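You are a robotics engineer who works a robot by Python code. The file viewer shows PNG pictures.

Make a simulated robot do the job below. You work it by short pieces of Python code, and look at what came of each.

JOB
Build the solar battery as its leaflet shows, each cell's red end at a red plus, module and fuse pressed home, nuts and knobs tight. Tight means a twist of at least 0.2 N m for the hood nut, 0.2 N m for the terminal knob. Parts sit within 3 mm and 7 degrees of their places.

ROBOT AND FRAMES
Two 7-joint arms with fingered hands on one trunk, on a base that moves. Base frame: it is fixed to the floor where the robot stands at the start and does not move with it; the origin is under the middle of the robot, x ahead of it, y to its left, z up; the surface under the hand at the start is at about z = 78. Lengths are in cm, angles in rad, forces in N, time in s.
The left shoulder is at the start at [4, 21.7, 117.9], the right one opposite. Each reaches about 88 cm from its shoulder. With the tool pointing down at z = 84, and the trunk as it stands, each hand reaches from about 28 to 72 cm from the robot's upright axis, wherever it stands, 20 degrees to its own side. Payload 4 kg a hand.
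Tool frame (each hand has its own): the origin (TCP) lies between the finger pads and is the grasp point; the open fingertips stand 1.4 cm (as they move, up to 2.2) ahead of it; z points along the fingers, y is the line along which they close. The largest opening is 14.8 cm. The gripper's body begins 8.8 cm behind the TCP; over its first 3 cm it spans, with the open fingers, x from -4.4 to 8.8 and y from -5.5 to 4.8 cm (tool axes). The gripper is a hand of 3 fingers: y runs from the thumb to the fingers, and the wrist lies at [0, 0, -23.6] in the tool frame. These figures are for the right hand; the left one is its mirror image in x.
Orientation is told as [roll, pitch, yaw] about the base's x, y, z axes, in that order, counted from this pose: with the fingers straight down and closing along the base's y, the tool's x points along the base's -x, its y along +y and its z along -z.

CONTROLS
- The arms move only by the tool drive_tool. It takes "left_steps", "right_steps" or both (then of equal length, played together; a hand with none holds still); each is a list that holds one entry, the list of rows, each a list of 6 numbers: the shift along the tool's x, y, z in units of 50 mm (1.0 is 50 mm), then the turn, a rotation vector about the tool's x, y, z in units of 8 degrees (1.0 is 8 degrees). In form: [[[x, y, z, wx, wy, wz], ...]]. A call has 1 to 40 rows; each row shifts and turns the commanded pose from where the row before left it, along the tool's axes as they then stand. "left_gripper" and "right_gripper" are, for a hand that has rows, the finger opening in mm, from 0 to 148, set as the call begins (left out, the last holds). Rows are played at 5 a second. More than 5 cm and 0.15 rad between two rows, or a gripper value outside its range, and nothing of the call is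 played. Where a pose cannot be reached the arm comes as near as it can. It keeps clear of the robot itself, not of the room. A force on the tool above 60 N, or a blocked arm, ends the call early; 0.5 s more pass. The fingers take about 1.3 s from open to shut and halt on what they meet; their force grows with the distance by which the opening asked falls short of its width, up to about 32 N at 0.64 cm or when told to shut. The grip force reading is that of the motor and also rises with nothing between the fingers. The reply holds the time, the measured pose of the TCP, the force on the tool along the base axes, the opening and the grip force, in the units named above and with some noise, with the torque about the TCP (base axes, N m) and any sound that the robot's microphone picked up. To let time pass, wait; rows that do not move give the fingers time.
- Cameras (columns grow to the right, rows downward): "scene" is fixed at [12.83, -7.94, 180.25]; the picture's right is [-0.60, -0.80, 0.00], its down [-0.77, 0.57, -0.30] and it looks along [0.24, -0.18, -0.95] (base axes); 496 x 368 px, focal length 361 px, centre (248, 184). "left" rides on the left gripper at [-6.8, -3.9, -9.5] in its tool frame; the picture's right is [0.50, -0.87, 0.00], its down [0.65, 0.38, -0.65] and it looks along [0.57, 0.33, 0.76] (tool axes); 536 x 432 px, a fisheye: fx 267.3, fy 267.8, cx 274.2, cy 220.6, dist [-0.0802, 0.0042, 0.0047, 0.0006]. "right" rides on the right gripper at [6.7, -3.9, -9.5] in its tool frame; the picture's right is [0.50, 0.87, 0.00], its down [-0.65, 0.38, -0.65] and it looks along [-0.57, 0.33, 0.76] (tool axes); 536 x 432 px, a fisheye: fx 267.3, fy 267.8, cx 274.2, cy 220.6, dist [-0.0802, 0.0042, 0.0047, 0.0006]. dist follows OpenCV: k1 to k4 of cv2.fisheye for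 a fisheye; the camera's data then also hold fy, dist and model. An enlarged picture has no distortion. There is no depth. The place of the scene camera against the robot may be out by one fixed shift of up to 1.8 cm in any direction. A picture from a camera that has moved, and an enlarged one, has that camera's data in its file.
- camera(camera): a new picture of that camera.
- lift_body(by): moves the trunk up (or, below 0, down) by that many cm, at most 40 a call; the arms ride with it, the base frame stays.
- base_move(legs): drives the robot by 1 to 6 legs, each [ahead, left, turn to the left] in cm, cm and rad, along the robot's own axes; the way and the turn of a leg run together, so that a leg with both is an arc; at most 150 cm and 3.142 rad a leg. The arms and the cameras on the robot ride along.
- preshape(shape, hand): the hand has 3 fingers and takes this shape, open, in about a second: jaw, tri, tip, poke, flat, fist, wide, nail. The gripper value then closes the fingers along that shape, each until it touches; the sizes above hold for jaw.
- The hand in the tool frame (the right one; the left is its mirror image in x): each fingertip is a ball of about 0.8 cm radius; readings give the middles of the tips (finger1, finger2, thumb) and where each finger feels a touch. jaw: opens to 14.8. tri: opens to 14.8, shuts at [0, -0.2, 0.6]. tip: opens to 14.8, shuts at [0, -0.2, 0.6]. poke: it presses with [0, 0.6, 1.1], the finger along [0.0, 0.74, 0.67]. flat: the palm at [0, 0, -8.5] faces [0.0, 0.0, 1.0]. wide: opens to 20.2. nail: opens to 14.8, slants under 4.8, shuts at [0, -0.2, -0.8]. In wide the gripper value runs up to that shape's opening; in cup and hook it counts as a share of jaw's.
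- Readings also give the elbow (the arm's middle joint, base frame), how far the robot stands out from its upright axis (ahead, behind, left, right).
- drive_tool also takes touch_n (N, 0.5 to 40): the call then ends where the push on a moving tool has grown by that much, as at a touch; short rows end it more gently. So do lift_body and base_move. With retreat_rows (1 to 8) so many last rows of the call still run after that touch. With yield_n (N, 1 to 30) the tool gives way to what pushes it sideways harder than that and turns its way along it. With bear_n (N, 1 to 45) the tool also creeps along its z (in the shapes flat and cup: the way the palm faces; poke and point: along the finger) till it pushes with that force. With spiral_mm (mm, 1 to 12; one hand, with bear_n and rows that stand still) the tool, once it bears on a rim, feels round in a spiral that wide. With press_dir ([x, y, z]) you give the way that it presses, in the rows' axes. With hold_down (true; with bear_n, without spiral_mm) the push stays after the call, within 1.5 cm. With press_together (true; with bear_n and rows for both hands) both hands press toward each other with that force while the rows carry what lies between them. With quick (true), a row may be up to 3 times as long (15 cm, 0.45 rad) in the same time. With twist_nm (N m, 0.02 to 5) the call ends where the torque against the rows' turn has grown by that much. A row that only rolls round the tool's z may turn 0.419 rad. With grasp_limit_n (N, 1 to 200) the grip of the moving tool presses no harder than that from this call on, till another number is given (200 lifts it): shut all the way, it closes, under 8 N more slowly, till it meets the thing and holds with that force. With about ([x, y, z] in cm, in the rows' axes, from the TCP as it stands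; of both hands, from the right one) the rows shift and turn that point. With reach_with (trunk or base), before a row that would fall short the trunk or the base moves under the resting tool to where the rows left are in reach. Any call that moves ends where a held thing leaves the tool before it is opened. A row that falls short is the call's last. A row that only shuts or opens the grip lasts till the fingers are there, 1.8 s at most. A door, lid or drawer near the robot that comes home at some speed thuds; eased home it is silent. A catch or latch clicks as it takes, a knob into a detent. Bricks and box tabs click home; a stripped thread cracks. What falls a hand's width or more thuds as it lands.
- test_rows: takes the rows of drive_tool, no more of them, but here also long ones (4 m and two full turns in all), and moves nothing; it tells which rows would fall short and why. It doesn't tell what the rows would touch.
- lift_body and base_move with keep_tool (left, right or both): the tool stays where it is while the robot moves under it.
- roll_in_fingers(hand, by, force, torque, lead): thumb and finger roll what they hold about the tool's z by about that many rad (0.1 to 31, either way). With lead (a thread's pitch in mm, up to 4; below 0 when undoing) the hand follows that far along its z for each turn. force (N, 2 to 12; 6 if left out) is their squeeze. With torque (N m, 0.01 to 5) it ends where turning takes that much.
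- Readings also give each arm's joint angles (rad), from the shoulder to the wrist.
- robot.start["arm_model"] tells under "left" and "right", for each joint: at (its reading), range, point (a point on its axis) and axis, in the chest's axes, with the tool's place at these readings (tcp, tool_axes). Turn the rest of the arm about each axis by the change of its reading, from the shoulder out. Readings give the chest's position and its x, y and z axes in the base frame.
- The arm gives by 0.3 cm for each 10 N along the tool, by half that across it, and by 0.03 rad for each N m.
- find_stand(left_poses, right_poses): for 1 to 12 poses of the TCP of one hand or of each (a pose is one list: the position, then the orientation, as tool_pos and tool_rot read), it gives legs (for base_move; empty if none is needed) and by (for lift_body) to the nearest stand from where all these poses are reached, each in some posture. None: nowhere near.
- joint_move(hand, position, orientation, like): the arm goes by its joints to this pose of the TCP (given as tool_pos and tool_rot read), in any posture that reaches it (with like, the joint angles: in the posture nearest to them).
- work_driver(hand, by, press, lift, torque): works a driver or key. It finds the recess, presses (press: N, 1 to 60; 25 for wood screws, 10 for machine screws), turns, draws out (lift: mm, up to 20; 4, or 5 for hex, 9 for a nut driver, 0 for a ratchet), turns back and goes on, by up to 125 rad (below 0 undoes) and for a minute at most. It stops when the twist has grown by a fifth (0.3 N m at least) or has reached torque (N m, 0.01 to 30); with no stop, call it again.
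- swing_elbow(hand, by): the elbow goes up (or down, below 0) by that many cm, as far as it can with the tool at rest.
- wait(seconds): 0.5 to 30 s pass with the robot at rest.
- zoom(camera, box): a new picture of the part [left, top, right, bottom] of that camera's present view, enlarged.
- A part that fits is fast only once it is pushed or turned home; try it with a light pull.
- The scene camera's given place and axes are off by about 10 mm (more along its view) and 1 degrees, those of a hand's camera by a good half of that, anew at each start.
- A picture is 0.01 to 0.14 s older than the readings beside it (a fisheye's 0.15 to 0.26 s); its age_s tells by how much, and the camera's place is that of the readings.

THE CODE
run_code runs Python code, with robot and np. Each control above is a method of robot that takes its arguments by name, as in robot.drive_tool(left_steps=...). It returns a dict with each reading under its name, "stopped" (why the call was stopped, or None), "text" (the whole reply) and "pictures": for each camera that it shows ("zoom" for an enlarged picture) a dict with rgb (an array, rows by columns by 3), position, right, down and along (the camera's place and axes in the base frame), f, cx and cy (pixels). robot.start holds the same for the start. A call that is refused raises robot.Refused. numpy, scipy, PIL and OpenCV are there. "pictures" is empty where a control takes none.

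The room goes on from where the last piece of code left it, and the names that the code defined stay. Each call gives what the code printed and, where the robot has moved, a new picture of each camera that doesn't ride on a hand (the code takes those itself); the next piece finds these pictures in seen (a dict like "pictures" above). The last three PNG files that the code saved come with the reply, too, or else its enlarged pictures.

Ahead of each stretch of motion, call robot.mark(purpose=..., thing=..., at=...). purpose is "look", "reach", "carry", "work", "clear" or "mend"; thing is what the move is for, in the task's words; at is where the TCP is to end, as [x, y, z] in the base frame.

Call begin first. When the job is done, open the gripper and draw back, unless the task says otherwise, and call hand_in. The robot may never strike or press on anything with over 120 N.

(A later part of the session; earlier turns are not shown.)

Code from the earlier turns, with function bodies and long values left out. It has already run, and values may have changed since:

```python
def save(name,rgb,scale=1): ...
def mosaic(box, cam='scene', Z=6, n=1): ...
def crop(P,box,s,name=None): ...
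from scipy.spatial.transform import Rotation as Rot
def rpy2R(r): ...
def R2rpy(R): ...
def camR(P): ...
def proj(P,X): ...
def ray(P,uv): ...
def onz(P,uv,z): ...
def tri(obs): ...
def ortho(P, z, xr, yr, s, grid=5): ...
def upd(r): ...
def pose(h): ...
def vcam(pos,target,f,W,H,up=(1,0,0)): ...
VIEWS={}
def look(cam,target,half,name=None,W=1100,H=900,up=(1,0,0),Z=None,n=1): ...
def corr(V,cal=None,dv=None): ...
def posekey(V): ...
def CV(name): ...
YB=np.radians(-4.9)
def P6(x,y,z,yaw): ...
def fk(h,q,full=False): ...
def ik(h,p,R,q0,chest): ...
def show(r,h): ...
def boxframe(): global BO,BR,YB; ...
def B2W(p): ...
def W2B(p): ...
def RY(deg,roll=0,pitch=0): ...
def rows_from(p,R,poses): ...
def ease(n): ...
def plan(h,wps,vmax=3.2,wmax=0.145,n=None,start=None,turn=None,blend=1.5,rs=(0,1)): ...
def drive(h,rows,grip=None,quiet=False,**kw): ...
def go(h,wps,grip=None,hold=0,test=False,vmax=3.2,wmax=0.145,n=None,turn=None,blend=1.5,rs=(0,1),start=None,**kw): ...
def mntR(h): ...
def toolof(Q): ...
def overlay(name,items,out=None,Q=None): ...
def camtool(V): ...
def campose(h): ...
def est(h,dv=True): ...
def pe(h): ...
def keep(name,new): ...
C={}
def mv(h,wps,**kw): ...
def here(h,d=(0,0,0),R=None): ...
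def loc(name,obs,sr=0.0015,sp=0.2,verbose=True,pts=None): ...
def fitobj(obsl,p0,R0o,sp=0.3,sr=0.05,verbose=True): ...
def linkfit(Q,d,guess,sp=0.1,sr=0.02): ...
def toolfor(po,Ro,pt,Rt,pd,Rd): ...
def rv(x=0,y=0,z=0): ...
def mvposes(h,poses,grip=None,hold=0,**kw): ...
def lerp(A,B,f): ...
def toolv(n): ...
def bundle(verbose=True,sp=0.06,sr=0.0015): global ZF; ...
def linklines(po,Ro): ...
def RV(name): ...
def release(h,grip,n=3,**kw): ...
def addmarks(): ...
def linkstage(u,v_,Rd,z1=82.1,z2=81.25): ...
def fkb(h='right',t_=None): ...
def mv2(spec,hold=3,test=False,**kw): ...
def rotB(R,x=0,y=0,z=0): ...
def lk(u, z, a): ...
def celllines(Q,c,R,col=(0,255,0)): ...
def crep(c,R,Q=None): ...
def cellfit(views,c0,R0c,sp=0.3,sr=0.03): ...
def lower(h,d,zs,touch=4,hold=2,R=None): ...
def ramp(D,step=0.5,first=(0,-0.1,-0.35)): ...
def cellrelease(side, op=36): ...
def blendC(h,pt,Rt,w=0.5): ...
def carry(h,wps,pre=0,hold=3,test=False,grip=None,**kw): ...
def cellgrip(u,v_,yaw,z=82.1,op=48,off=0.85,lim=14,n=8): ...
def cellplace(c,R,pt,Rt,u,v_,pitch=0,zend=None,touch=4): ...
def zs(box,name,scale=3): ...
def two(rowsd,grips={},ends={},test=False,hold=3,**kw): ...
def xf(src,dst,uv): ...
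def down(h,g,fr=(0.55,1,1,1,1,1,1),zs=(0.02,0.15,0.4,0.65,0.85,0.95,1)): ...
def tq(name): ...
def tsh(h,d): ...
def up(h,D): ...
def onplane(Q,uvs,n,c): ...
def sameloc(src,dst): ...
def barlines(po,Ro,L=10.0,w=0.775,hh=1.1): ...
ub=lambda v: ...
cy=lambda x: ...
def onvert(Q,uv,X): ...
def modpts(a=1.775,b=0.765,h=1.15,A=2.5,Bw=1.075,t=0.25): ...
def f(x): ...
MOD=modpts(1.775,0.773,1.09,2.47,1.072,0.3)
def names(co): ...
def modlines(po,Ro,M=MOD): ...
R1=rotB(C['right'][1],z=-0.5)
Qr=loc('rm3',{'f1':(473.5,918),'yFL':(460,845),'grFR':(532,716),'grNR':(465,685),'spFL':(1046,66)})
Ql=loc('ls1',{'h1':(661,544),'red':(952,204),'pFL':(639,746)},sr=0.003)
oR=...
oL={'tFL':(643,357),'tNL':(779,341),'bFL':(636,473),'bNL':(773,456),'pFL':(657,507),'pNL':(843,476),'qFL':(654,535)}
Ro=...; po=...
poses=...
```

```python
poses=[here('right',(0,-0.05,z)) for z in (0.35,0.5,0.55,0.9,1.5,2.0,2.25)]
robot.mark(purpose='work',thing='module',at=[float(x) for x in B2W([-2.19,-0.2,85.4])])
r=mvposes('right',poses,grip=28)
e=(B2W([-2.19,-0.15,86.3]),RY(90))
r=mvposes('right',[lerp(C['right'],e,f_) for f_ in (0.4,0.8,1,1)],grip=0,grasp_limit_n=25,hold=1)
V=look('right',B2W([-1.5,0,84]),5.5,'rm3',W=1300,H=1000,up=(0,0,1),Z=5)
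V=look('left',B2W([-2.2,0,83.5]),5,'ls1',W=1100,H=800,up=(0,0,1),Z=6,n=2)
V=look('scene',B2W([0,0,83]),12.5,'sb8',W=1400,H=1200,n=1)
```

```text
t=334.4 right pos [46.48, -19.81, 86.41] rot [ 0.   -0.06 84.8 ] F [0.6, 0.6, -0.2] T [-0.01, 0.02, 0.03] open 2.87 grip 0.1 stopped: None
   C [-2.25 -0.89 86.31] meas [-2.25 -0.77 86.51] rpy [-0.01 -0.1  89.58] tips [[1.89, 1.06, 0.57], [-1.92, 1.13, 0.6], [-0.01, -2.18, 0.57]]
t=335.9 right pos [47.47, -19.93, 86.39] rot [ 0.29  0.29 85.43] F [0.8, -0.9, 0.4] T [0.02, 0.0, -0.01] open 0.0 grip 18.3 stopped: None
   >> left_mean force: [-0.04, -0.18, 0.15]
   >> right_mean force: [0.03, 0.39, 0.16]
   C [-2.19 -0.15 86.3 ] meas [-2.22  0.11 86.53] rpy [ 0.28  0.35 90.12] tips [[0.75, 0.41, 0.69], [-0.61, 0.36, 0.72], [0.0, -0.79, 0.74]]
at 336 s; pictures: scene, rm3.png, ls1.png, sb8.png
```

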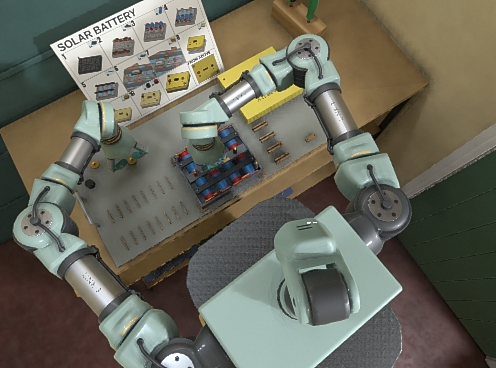

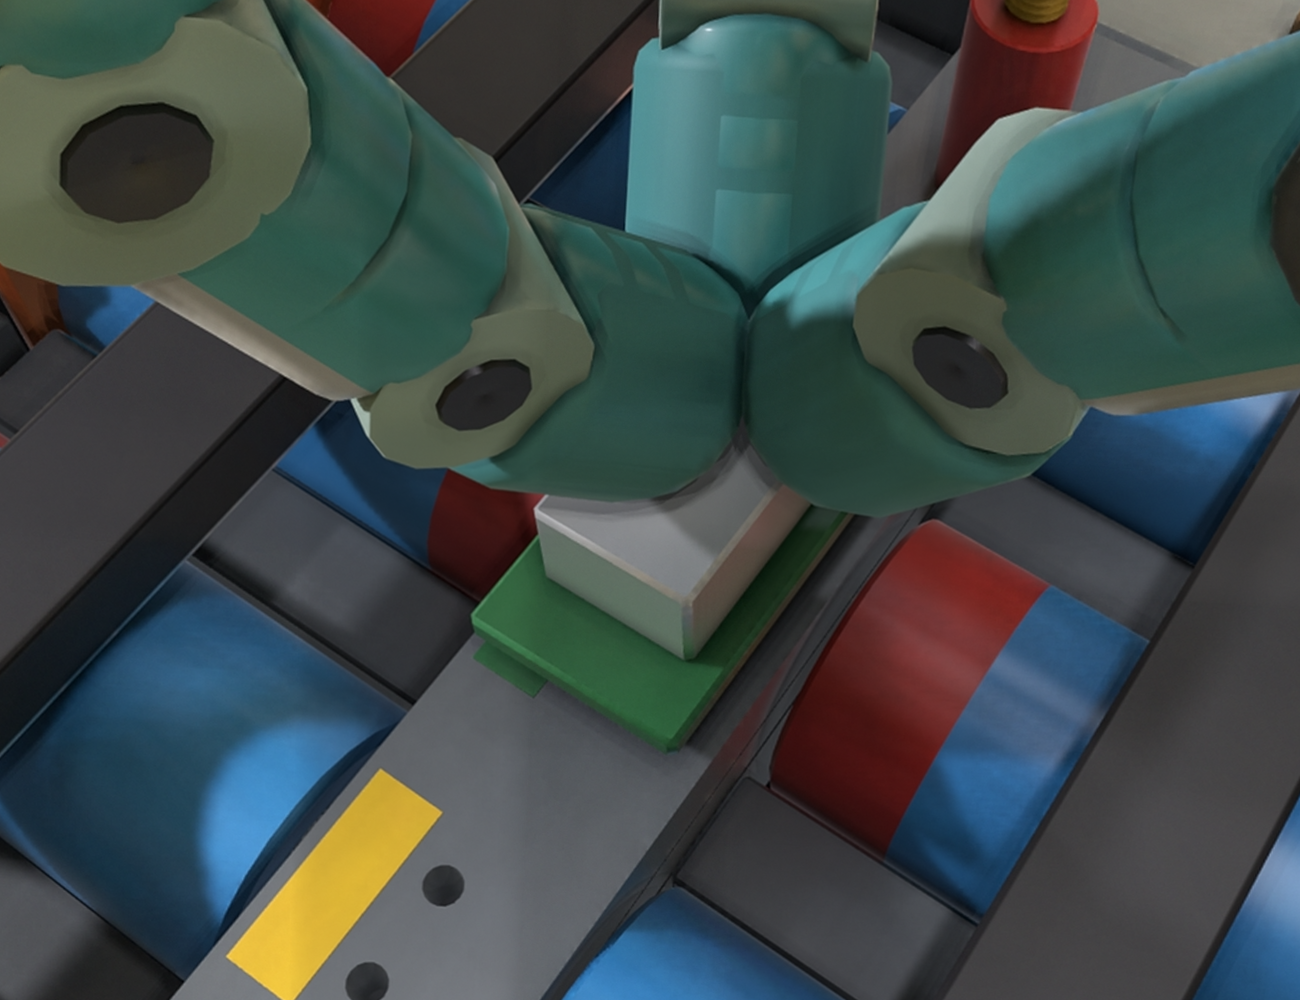

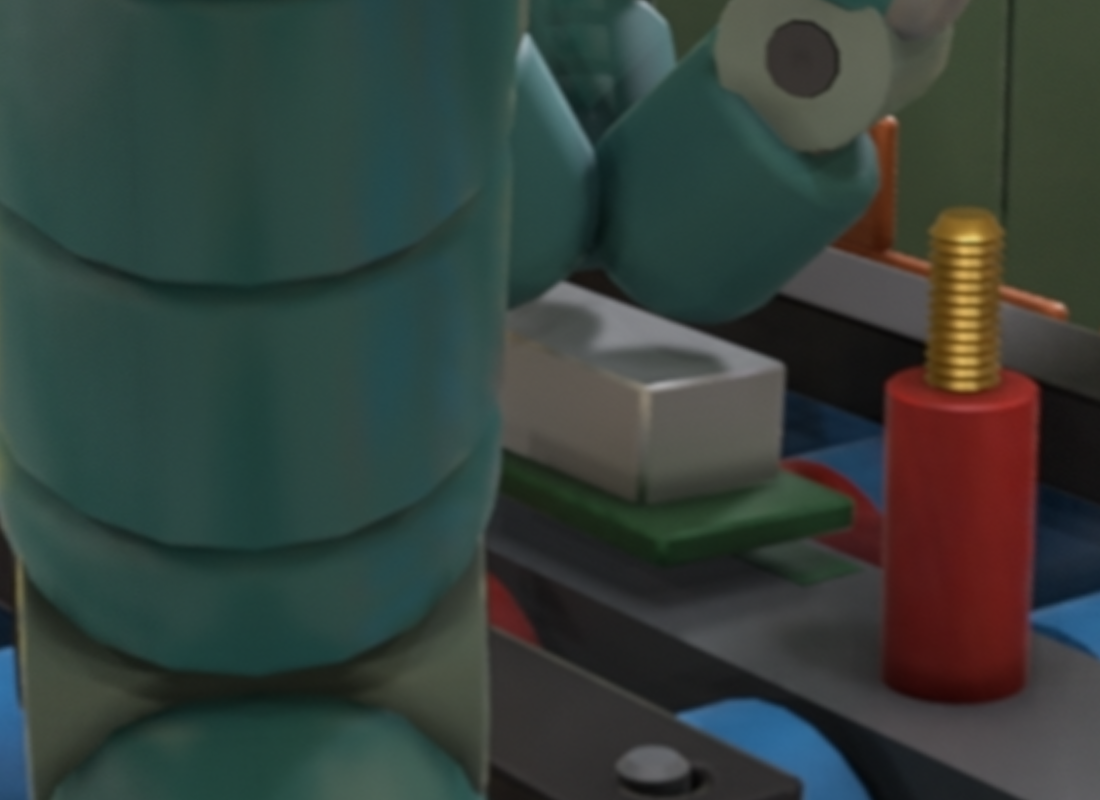

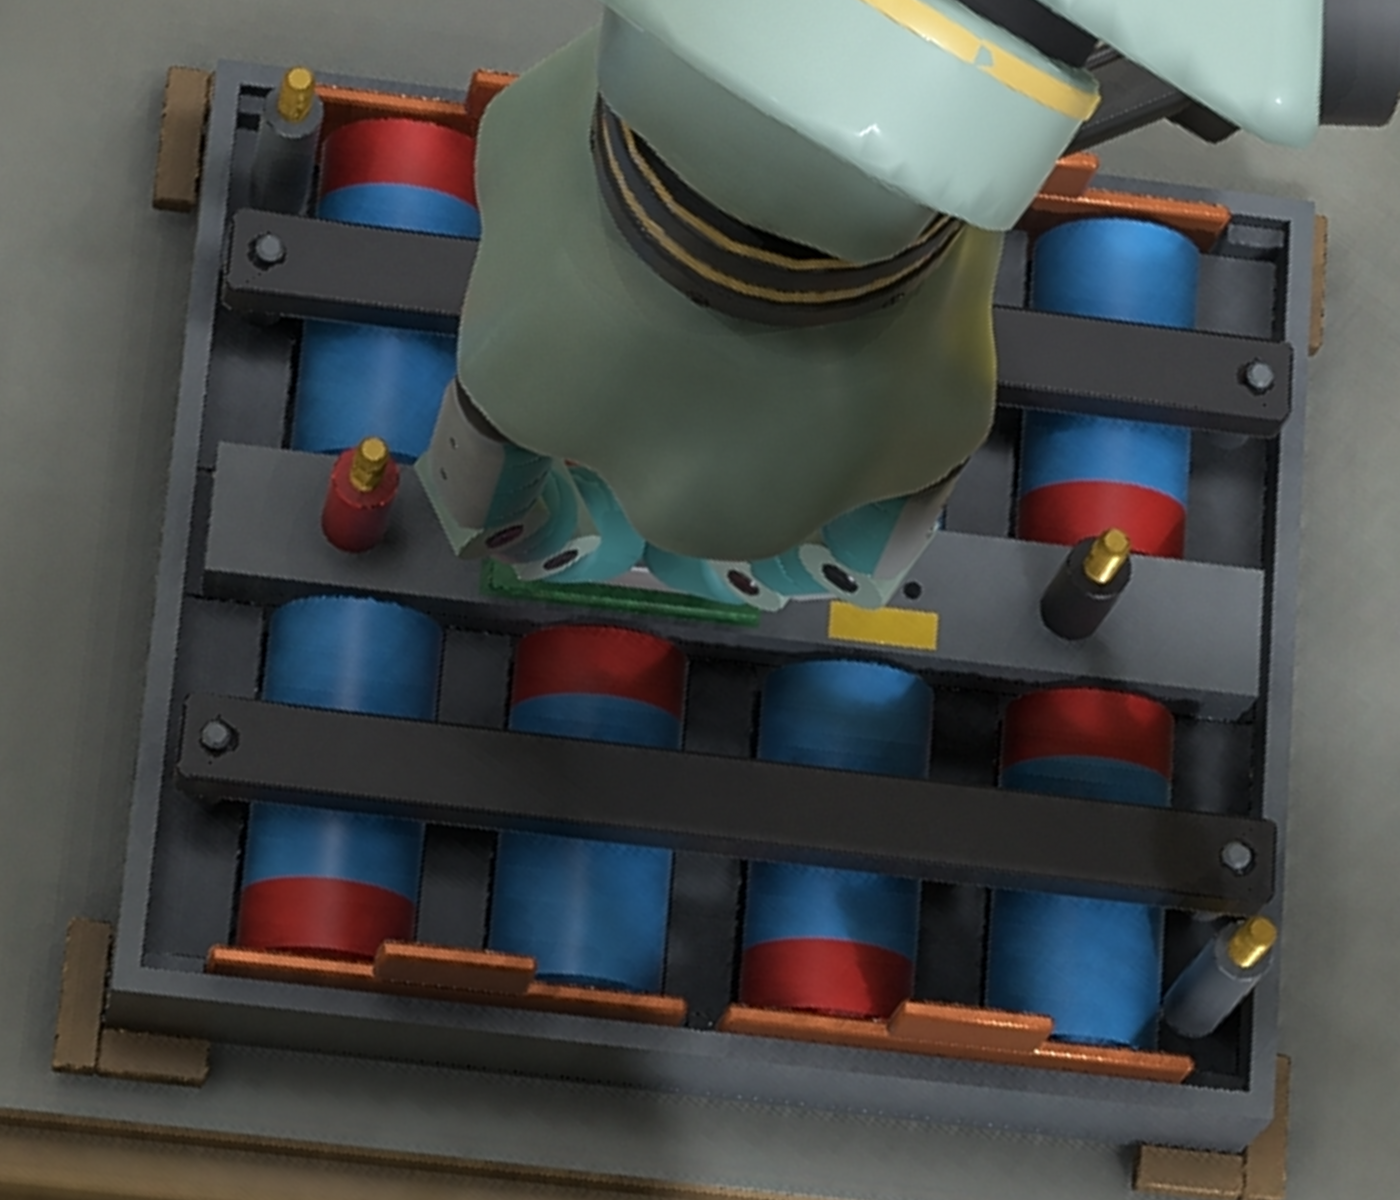

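```python
Qr=loc('rm3',{'f1':(443,885.5),'f2':(367,982),'yFL':(442,813),'grFR':(532,696),'grNR':(474,657)})
oR={'tFR':(688,601),'tNR':(535,510),'bFR':(688,660),'bNR':(547,575),'pNR':(472,617),'pFR':(669,739),'qFR':(669,752)}
po,Ro=fitobj([(Qr,MOD[k],uv) for k,uv in oR.items()],B2W([-2.19,0,84.35]),rv(),sp=0.05,sr=0.02)
print(W2B(po),np.degrees(Rot.from_matrix(BR.T@Ro).as_rotvec()))
blendC('right',*Qr['toolpose'],w=0.6)
p=W2B(C['right'][0])
poses=[(B2W([-2.19,-0.2,z]),RY(90)) for z in (p[2]-0.15,p[2]-0.45,85.75,85.55,85.35,85.15,84.95,84.75,84.55,84.35)]
r=mvposes('right',poses,hold=2,touch_n=28)
print(r['text'][-600:])
V=look('right',B2W([-1.5,0,84]),5.5,'rm3',W=1300,H=1000,up=(0,0,1),Z=5)
V=look('left',B2W([-2.2,0,83.5]),5,'ls1',W=1100,H=800,up=(0,0,1),Z=6,n=2)
```

```text
loc rm3 d [-0.203 -0.042 -0.078] [-0.005  0.006  0.007] res {'f1': [-0.1, -1.5], 'f2': [-0.4, 1.0], 'yFL': [2.7, -2.3], 'grFR': [0.4, 1.0], 'grNR': [-2.9, 1.7]} 
  tool box [-2.17 -0.09 86.51] rpy [ 0.27  0.41 90.09]
fit res [-1.1  0.6 -1.  -0.8  0.9  0.8 -1.5 -2.8 -1.2 -4.   2.3  2.2  3.1  3.1] sd [0.02  0.022 0.055 0.604 0.594 0.43 ]
[-2.245 -0.13  84.263] [ 1.88  -0.176 -0.194]
   chain now [-2.18 -0.11 86.43]
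t=338.5 right pos [47.28, -19.8, 85.54] rot [ 0.   -0.34 85.31] F [-2.4, -2.7, 27.6] T [-0.06, 0.07, 0.0] open 0.0 grip 25.0 stopped: None
   >> left_mean force: [-0.03, -0.52, 0.02]
   >> right_mean force: [-1.69, -2.78, 26.32]
   >> heard: snap
   C [-2.19 -0.2  84.35] meas [-2.19 -0.06 85.55] rpy [-0.01 -0.26 90.05] tips [[0.55, 0.22, 0.6], [-0.49, 0.23, 0.54], [-0.05, -0.67, 0.5]]
_torque: [-0.06, 0.07, 0.0]
right_opening: 0.0
right_finger_force: 25.0
right_shape: jaw
right_fingertips: [[0.55, 0.22, 0.6], [-0.49, 0.23, 0.54], [-0.05, -0.67, 0.5]]
right_joint angles: [1.48, 0.442, -1.723, 1.946, -2.243, 1.705, 1.091]
right_elbow: [43.03, -47.08, 113.65]
right joints allow a turn about the tool's z of: [2.443, -4.363]
trunk travel left (down, up): [-34.4, 16.2]
robot x, y, heading: [3.99, -12.7, 0.007]
stands out: [66.4, 27.6, 37.0, 40.9]
chest position: [4.77, -12.76, 117.34]
chest axes: [[1.0, 0.0043, -0.0025], [-0.0043, 1.0, 0.0002], [0.0025, -0.0002, 1.0]]
heard: snap
at 339 s; pictures: scene, rm3.png, ls1.png
```

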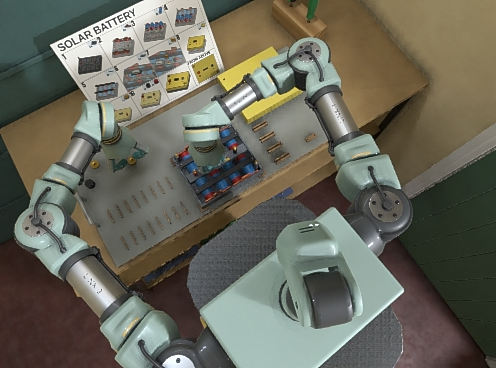

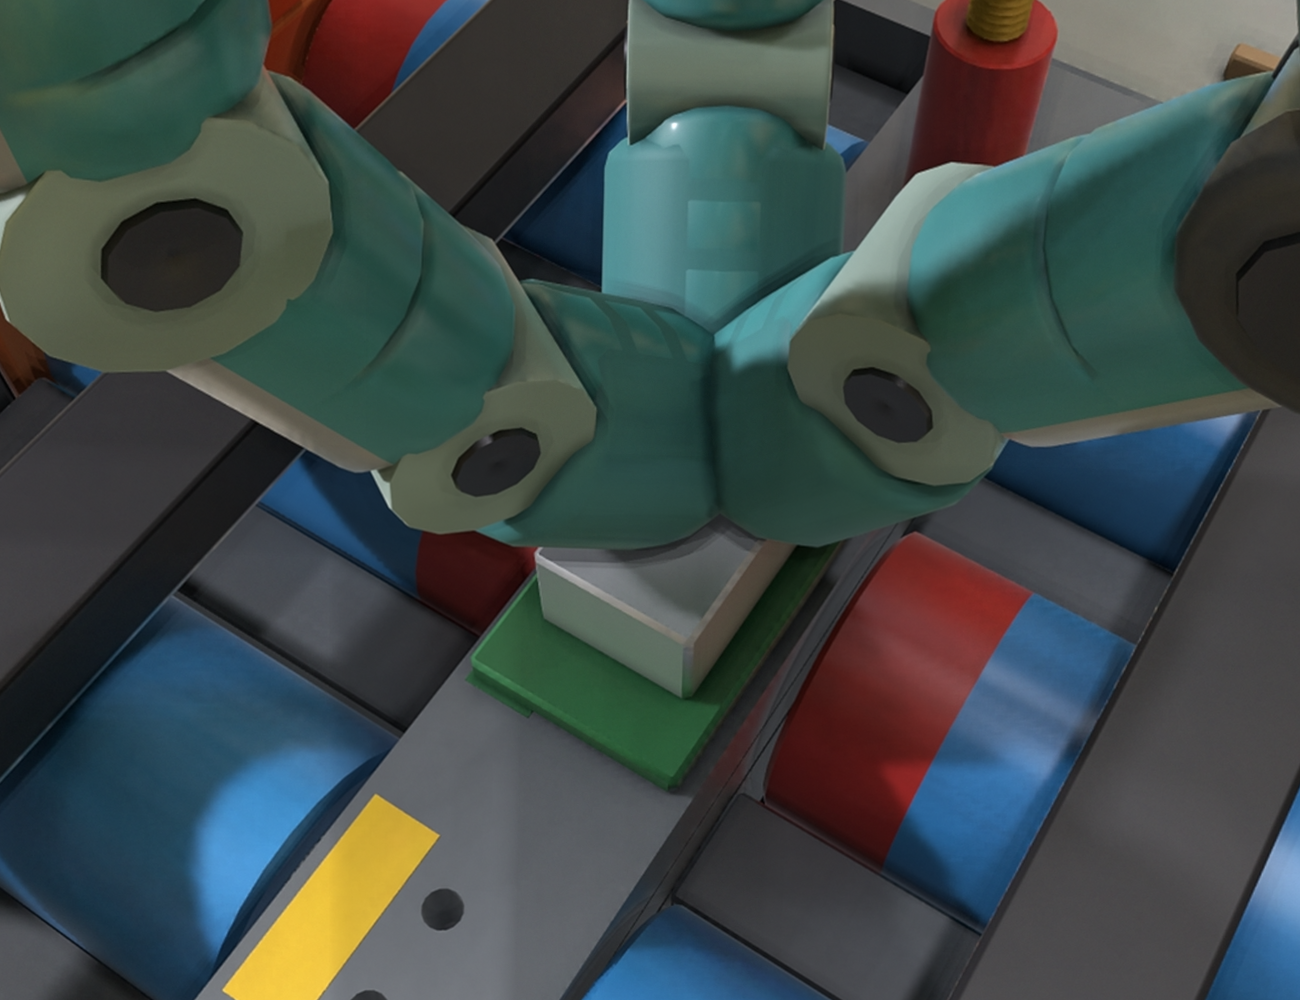

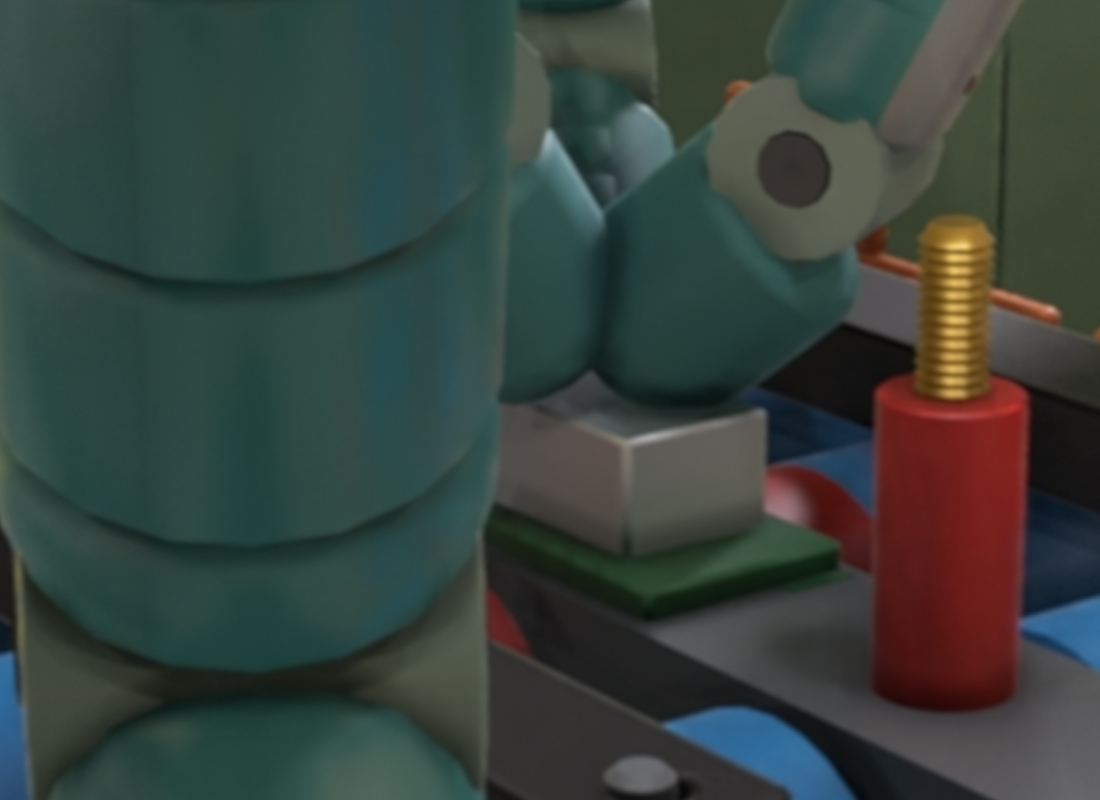

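```python
robot.mark(purpose='work',thing='module',at=[float(x) for x in B2W([-2.19,-0.68,84.35])])
r=mvposes('right',[(B2W([-2.19,v,z]),RY(90)) for v,z in ((-0.2,84.9),(-0.25,85.55),(-0.45,85.95))])
r=mvposes('right',[(B2W([-2.19,v,z]),RY(90)) for v,z in ((-0.65,86.0),(-0.72,85.95),(-0.72,85.8),(-0.72,85.4),(-0.72,84.9),(-0.72,84.5),(-0.72,84.32))],grip=34,hold=2,touch_n=6)
V=look('right',B2W([-1.5,0,84]),5.5,'rm3',W=1300,H=1000,up=(0,0,1),Z=5)
```

```text
t=339.6 right pos [46.87, -19.8, 85.81] rot [ 0.11 -0.11 85.43] F [-0.9, -0.5, -0.9] T [-0.01, -0.01, 0.0] open 0.0 grip 24.4 stopped: None
   C [-2.19 -0.45 85.95] meas [-2.25 -0.49 85.93] rpy [ 0.13 -0.09 90.17] tips [[0.5, 0.26, 0.58], [-0.49, 0.33, 0.63], [-0.05, -0.67, 0.5]]
t=342.0 right pos [46.69, -19.74, 84.19] rot [ 0.11 -0.11 85.43] F [0.6, -0.5, 0.3] T [0.0, 0.04, 0.0] open 3.25 grip 0.1 stopped: None
   >> left_mean force: [-0.12, 0.09, -0.35]
   >> right_mean force: [-0.01, -0.03, 0.0]
   C [-2.19 -0.72 84.32] meas [-2.33 -0.67 84.21] rpy [ 0.05 -0.09 90.19] tips [[2.14, 1.23, 0.63], [-2.11, 1.16, 0.62], [0.05, -2.51, 0.67]]
at 342 s; pictures: scene, rm3.png
```

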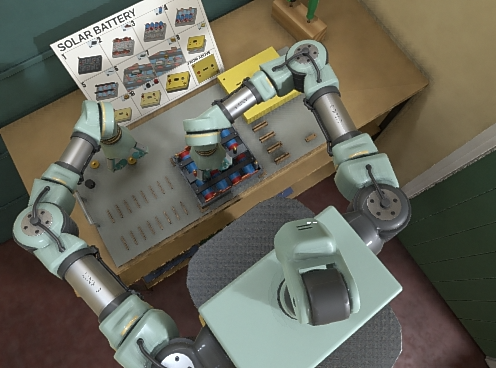

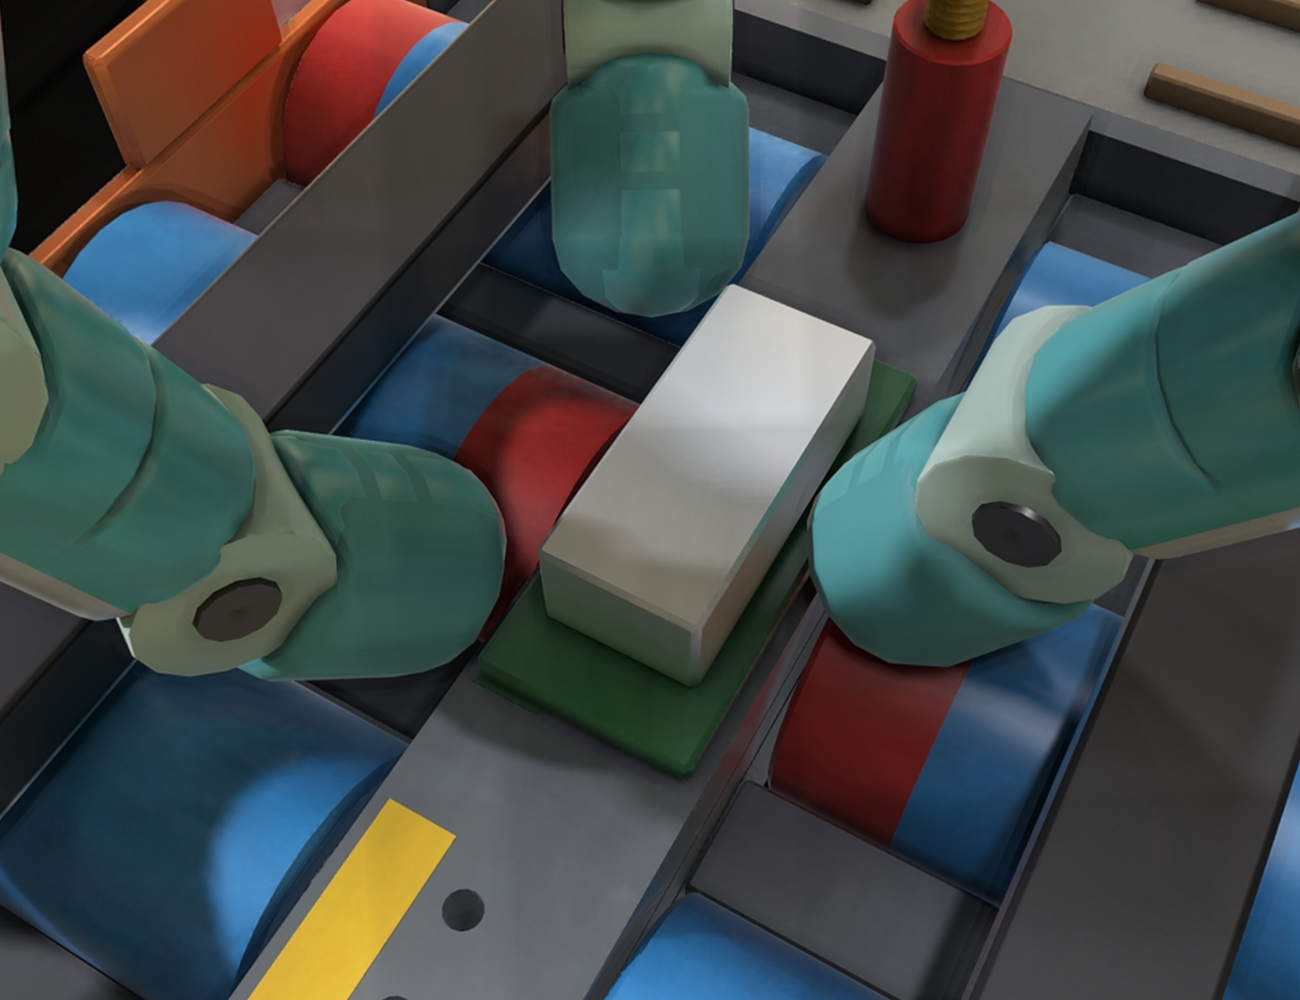

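```python
r=mvposes('right',[C['right']]*6,grip=0,grasp_limit_n=8)
r=mvposes('right',[here('right',(0,0,z)) for z in (0.1,0.2,0.3,0.4,0.5)],hold=2,touch_n=4)
V=look('right',B2W([-1.5,0,84]),5.5,'rm4',W=1300,H=1000,up=(0,0,1),Z=5)
V=look('left',B2W([-2.2,0,83.5]),5,'ls1',W=1100,H=800,up=(0,0,1),Z=6,n=2)
```

```text
t=344.3 right pos [46.59, -19.9, 84.18] rot [ 0.34 -0.11 85.43] F [-2.9, -1.2, 0.4] T [-0.01, 0.06, -0.01] open 1.66 grip 8.1 stopped: None
   >> left_mean force: [0.08, -0.06, 0.02]
   >> right_mean force: [-0.74, -0.72, 1.17]
   >> right_touch: [[0.51, 0.4, 1.32], [-0.65, 0.37, 1.25], [0.01, -1.61, 0.52]]
   C [-2.19 -0.72 84.32] meas [-2.29 -0.7  84.29] rpy [ 0.28 -0.06 90.14] tips [[0.6, 0.85, 0.64], [-0.81, 0.78, 0.53], [0.03, -2.05, 0.64]]
t=345.6 right pos [46.54, -19.92, 84.22] rot [ 0.34 -0.11 85.54] F [-3.6, -0.9, 0.8] T [0.04, 0.09, -0.01] open 1.59 grip 7.8 stopped: stopped in row 4 (right hand): the force on the tool changed by as much as was asked; the commanded pose now lies on the row's line, as far along as the tool got
   >> right_touch: [[0.49, 0.28, 1.36], [-0.78, 0.34, 1.18], [-0.01, -1.72, 0.56]]
   C [-2.27 -0.75 84.33] meas [-2.27 -0.75 84.33] rpy [ 0.31 -0.08 90.23] tips [[0.49, 0.67, 0.57], [-0.85, 0.65, 0.53], [0.05, -2.24, 0.58]]
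at 346 s; pictures: scene, rm4.png, ls1.png
```

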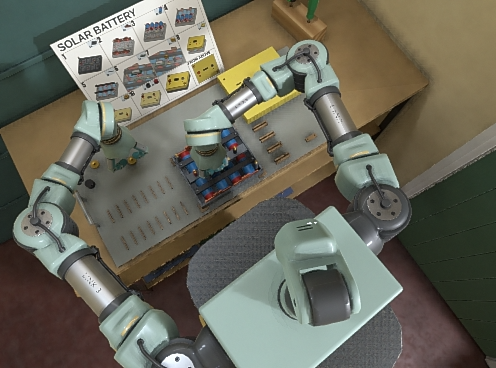

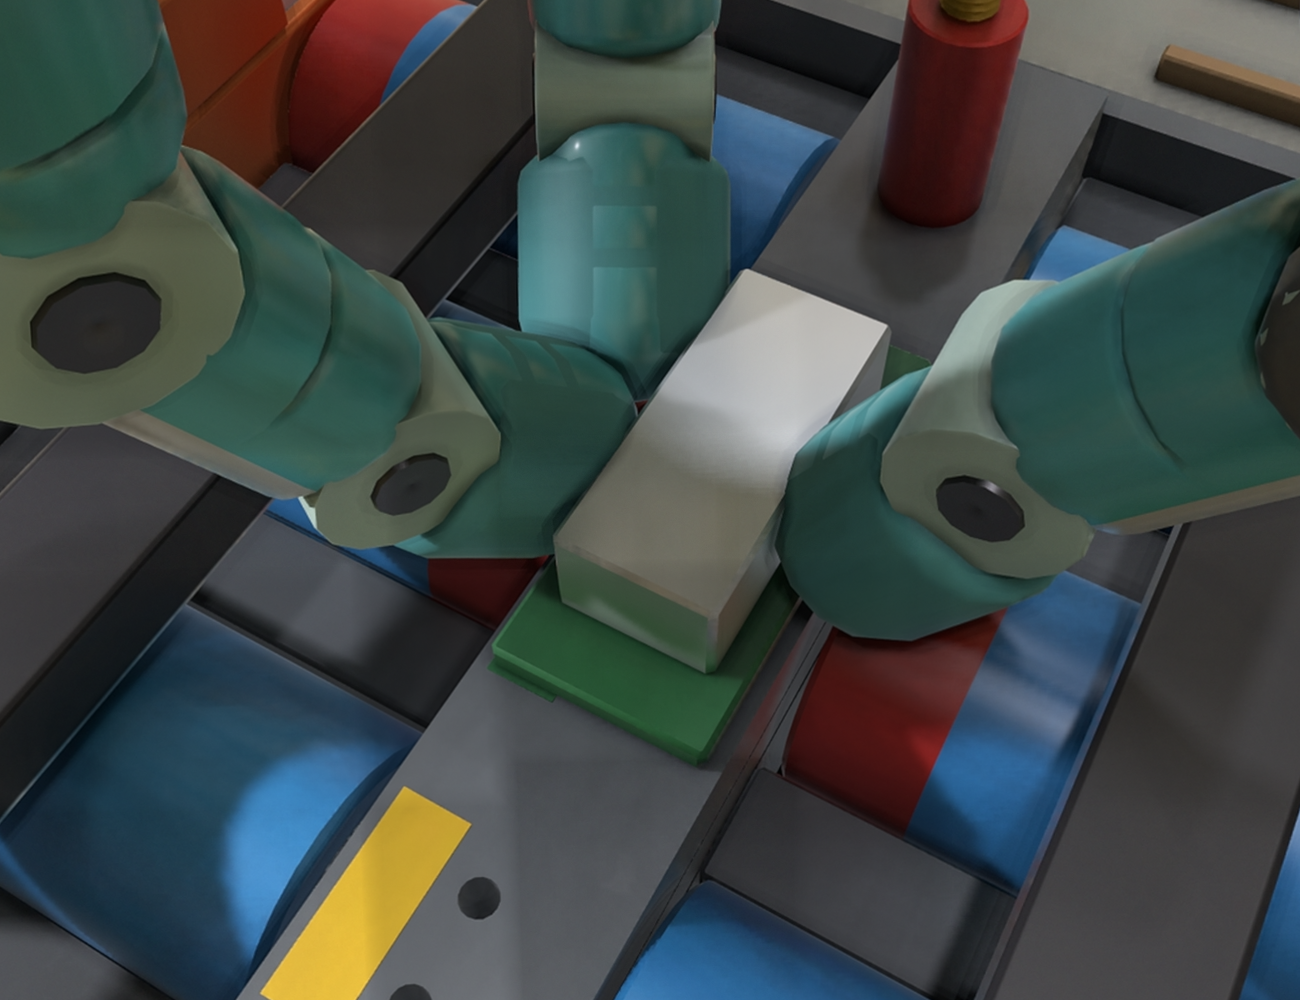

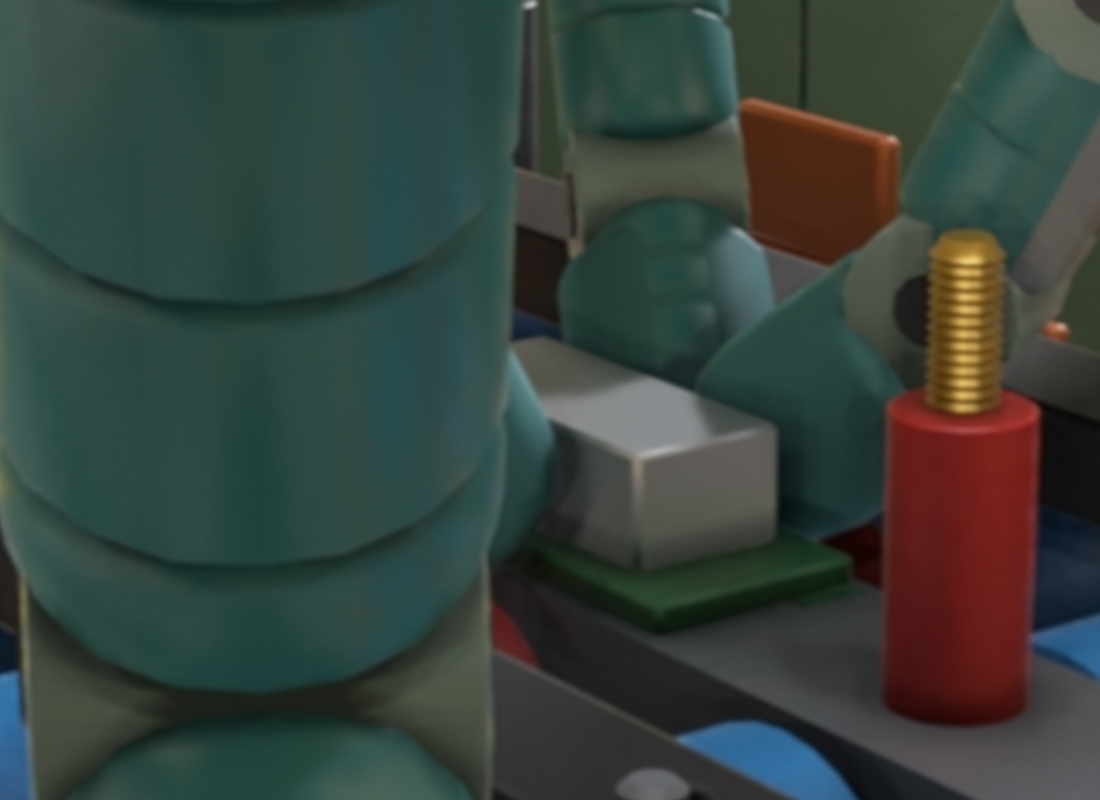

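```python
r=mvposes('right',[here('right',(0,-0.05,z)) for z in (0.15,0.27)],hold=4)
V=look('left',B2W([-2.2,0,83.5]),5,'ls1',W=1100,H=800,up=(0,0,1),Z=6,n=2)
```

```text
t=346.8 right pos [46.62, -19.93, 84.17] rot [ 0.4  -0.11 85.49] F [-2.0, 1.7, -6.4] T [0.05, 0.12, 0.03] open 1.56 grip 8.0 stopped: None
   >> left_mean force: [0.36, 0.09, -0.05]
   >> right_mean force: [-2.19, 1.44, -5.75]
   >> right_touch: [[0.55, 0.31, 1.3], [-0.82, 0.27, 1.32], [-0.02, -1.64, 0.63]]
   C [-2.27 -0.8  84.6 ] meas [-2.17 -0.75 84.27] rpy [ 0.4  -0.06 90.23] tips [[0.49, 0.67, 0.57], [-0.88, 0.69, 0.48], [0.05, -2.24, 0.58]]
at 347 s; pictures: scene, ls1.png
```

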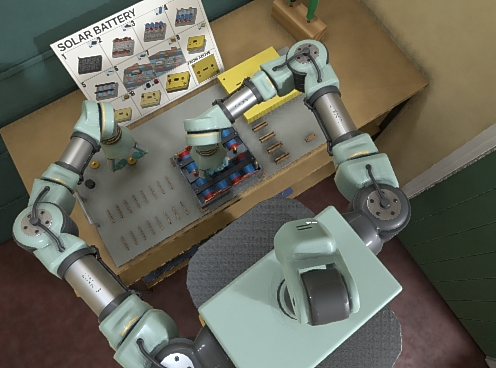

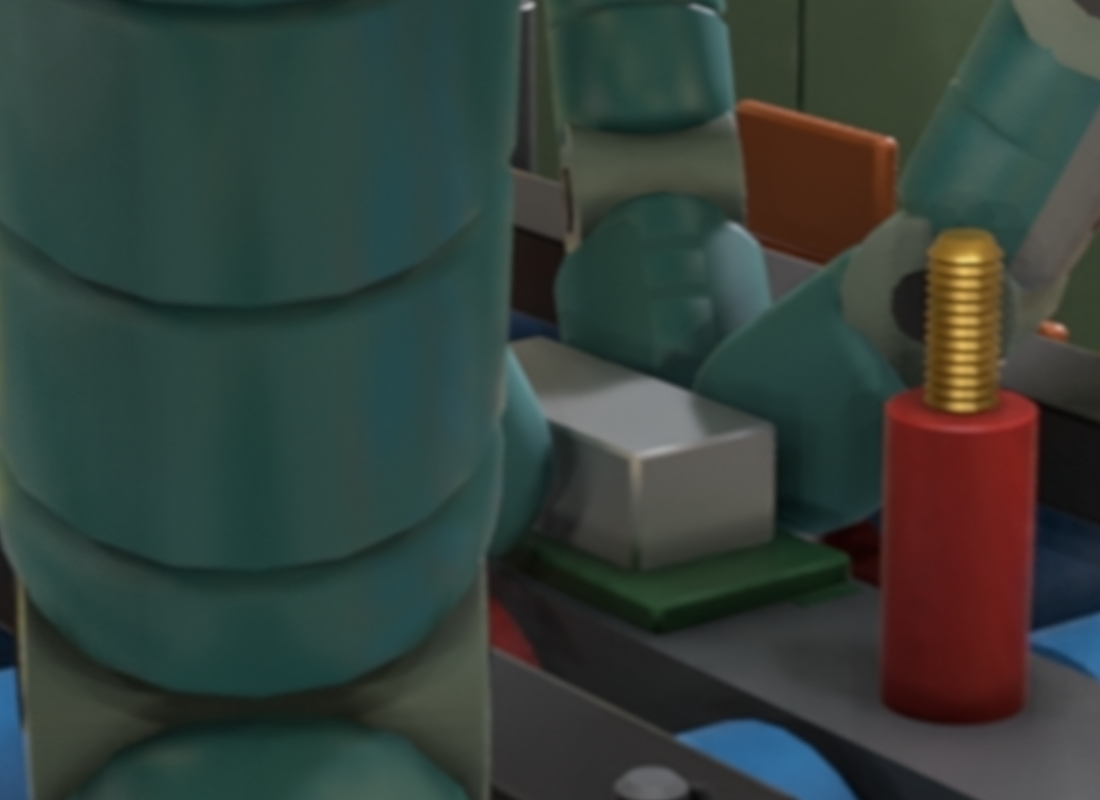

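```python
rel=[here('right',(0,0,z)) for z in (-0.2,-0.2,0.0,0.6)]
robot.mark(purpose='clear',thing='module',at=[float(x) for x in rel[-1][0]])
r=mvposes('right',rel,grip=27)
gR=(B2W([36.35,-7.78,81.45]),RY(90))
robot.mark(purpose='reach',thing='fuse',at=[float(x) for x in gR[0]])
hov=(gR[0]+[0,0,2.2],gR[1])
rows=plan('right',[B2W([-2,-0.9,89.0]),B2W([14,-4,89.2]),B2W([35,-7.6,86.5]),hov],start=C['right'])
r=two({'right':rows},ends={'right':hov},hold=3)
V=look('right',B2W([36.35,-7.23,80.8]),4,'rf1',W=1100,H=900,up=(0,0,1),Z=6)
V=look('left',B2W([36.35,-7.23,80.8]),4,'lf1',W=800,H=600,up=(0,0,1),Z=6,n=2)
V=look('scene',B2W([0,0,83]),7,'sb8',W=1200,H=700,n=2)
```

```text
t=348.1 right pos [46.64, -19.98, 85.04] rot [ 0.   -0.11 85.31] F [0.0, -0.3, -0.1] T [-0.02, 0.01, 0.03] open 2.59 grip 0.1 stopped: None
   C [-2.27 -0.8  85.2 ] meas [-2.06 -0.68 85.13] rpy [ 0.07 -0.12 90.1 ] tips [[1.73, 1.07, 0.61], [-1.68, 1.12, 0.6], [0.05, -2.24, 0.58]]
t=352.9 right pos [36.52, -57.85, 83.53] rot [-0.34 -0.06 84.91] F [0.2, -0.1, -0.9] T [0.05, 0.0, 0.01] open 2.61 grip 0.0 stopped: None
   C [36.35 -7.78 83.65] meas [36.47 -7.79 83.6 ] rpy [-0.31 -0.1  89.62] tips [[1.85, 1.13, 0.6], [-1.79, 1.08, 0.58], [0.05, -2.24, 0.58]] q [1.484, 1.531, -1.869, 2.126, -2.215, 1.47, 0.3]
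   >> left_mean force: [-0.01, 0.02, -0.25]
   >> right_mean force: [-0.09, 0.13, 0.23]
at 353 s; pictures: scene, rf1.png, lf1.png, sb8.png
```

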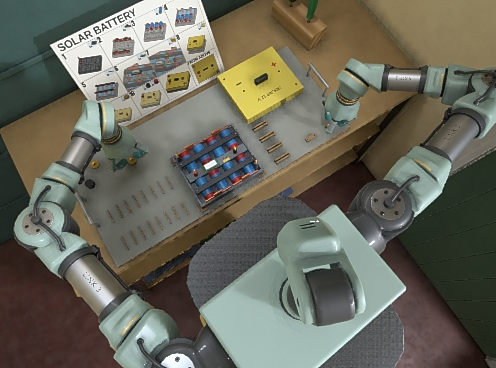

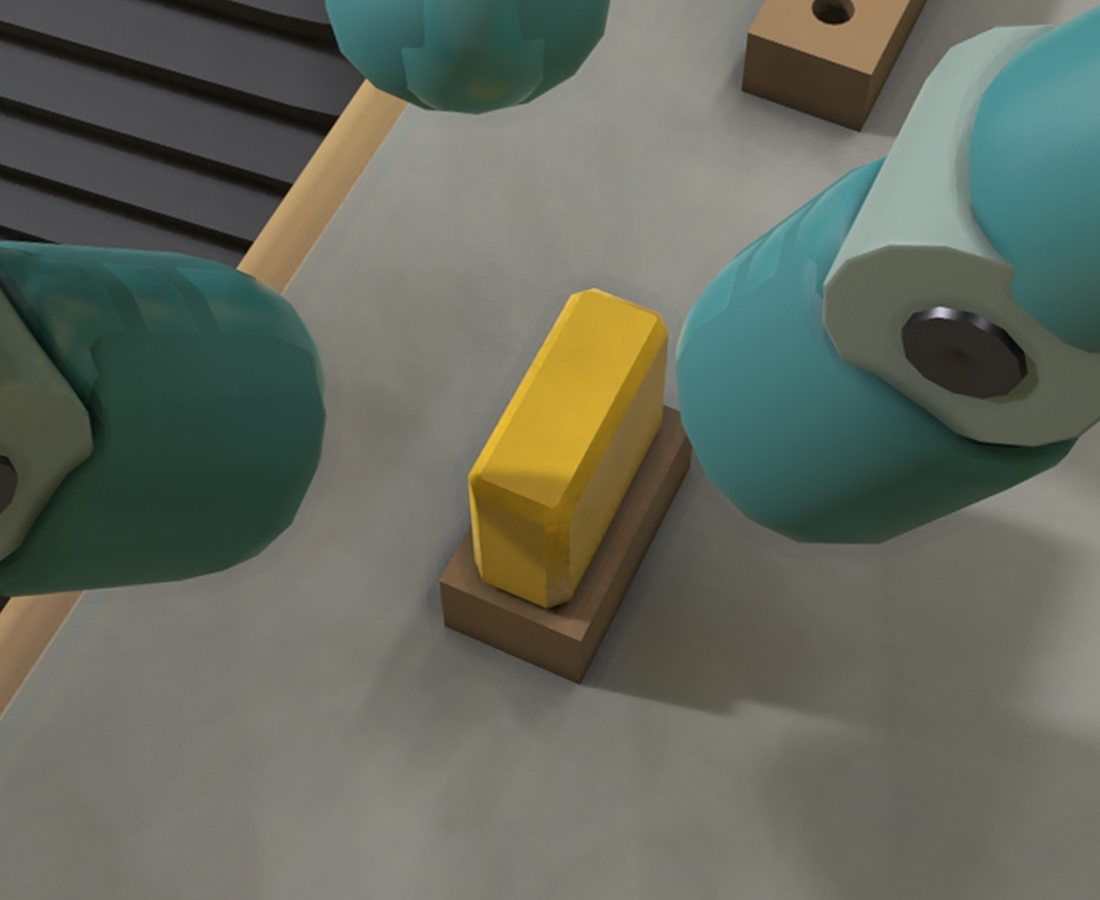

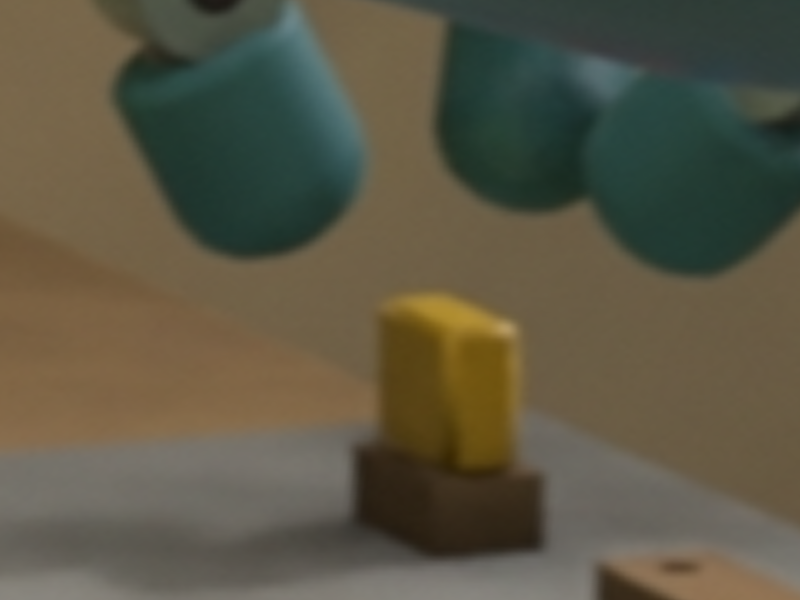

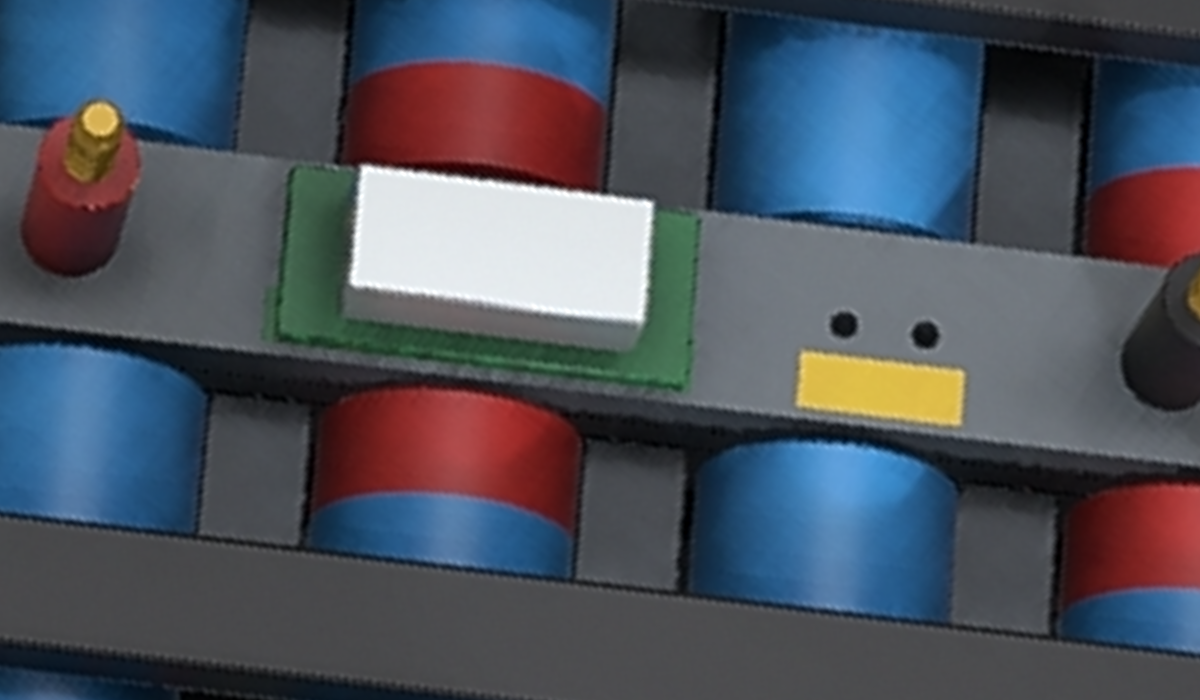

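```python
def fuspts(a=1.0,b=0.4,h=1.55,c=0.12):
    d={}
    for k,(sx,sy) in {'NL':(-1,-1),'FL':(-1,1),'FR':(1,1),'NR':(1,-1)}.items():
        d['t'+k]=np.array([sx*(a-c),sy*(b-c),0])
        d['x'+k]=np.array([sx*a,sy*(b-c),-c]);d['y'+k]=np.array([sx*(a-c),sy*b,-c])
        d['X'+k]=np.array([sx*a,sy*(b-c),-h+c]);d['Y'+k]=np.array([sx*(a-c),sy*b,-h+c])
    return d
Qr=CV('rf1');print(W2B(Qr['position']))
for nm,uv,z in [('holder bFR',(581,683),79.05),('holder bNR',(445,627),79.05),('modholder bFR',(861,130),79.05),('modholder bNR',(742,90),79.05)]: print(nm,np.round(W2B(onz(Qr,[uv],z)[0]),2))
X=onz(Qr,[(581,683)],79.05)[0];zt=onvert(Qr,(582,641),X);print('holder top',zt);X=onz(Qr,[(861,130)],79.05)[0];print(onvert(Qr,(871,74),X),W2B(onz(Qr,[(833,11)],zt)[0]))
for z in (81.25,81.4): print(np.round([W2B(x) for x in onz(Qr,[(592,290),(659,318),(556,507),(480,473)],z)],2).tolist())
print(np.round([W2B(x) for x in onz(Qr,[(546,602),(571,595),(482,578),(662,425)],zt+0.12)],2).tolist())
Qf=CV('lf1');print('heights from left',[onvert(Qf,uv,B2W([35.35,-7.23,80])) for uv in [(482,325),(482,472),(487,552)]])
```

```text
[43.3   -3.986 93.372]
holder bFR [37.42 -6.63 79.05]
holder bNR [37.44 -7.81 79.05]
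modholder bFR [31.25 -6.63 79.05]
modholder bNR [31.27 -7.82 79.05]
holder top 79.81261436630398
79.81566191273886 [30.69  -7.224 79.813]
[[35.39, -7.49, 81.25], [35.41, -6.94, 81.25], [37.18, -6.94, 81.25], [37.16, -7.55, 81.25]]
[[35.49, -7.45, 81.4], [35.51, -6.9, 81.4], [37.26, -6.91, 81.4], [37.24, -7.5, 81.4]]
[[37.29, -6.98, 79.93], [37.16, -6.84, 79.93], [37.31, -7.51, 79.93], [35.49, -6.82, 79.93]]
heights from left [np.float64(81.26023815098786), np.float64(79.78046574026949), np.float64(78.97055058972707)]
at 353 s; pictures: none, as the robot has not moved
```

```python
FUS=fuspts(1.0,0.4,1.52,0.11)
def toolpose(name,Q):
    T_=camtool(VIEWS[name]);Rt=camR(Q)@camR(T_).T;return Q['position']-Rt@T_['position'],Rt
pt,Rt=toolpose('rf1',Qr);print(W2B(pt),np.degrees(R2rpy(Rt)-[0,0,YB]))
blendC('right',pt,Rt,w=0.7)
gR=(B2W([36.33,-7.72,81.38]),RY(90.2))
r=two({'right':down('right',gR,fr=(0.6,1,1,1,1,1),zs=(0.05,0.25,0.5,0.75,0.92,1))},ends={'right':gR},hold=2,touch_n=5)
V=look('right',B2W([36.35,-7.23,80.8]),4,'rf1',W=1100,H=900,up=(0,0,1),Z=6)
```

```text
[36.455 -7.84  83.627] [-0.273 -0.133 89.589]
   chain now [36.42 -7.82 83.63]
t=354.6 right pos [36.51, -57.63, 81.26] rot [ 0.    0.23 85.37] F [0.0, 0.8, -0.6] T [0.0, -0.01, 0.0] open 2.61 grip 0.1 stopped: None
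   C [36.33 -7.72 81.38] meas [36.31 -7.68 81.37] rpy [ 0.01  0.27 90.14] tips [[1.85, 1.13, 0.6], [-1.79, 1.08, 0.58], [0.05, -2.24, 0.58]] q [1.429, 1.494, -1.894, 2.094, -2.231, 1.396, 0.342]
   >> left_mean force: [-0.3, -0.04, 0.33]
   >> right_mean force: [0.77, 0.4, -0.04]
at 355 s; pictures: scene, rf1.png
```

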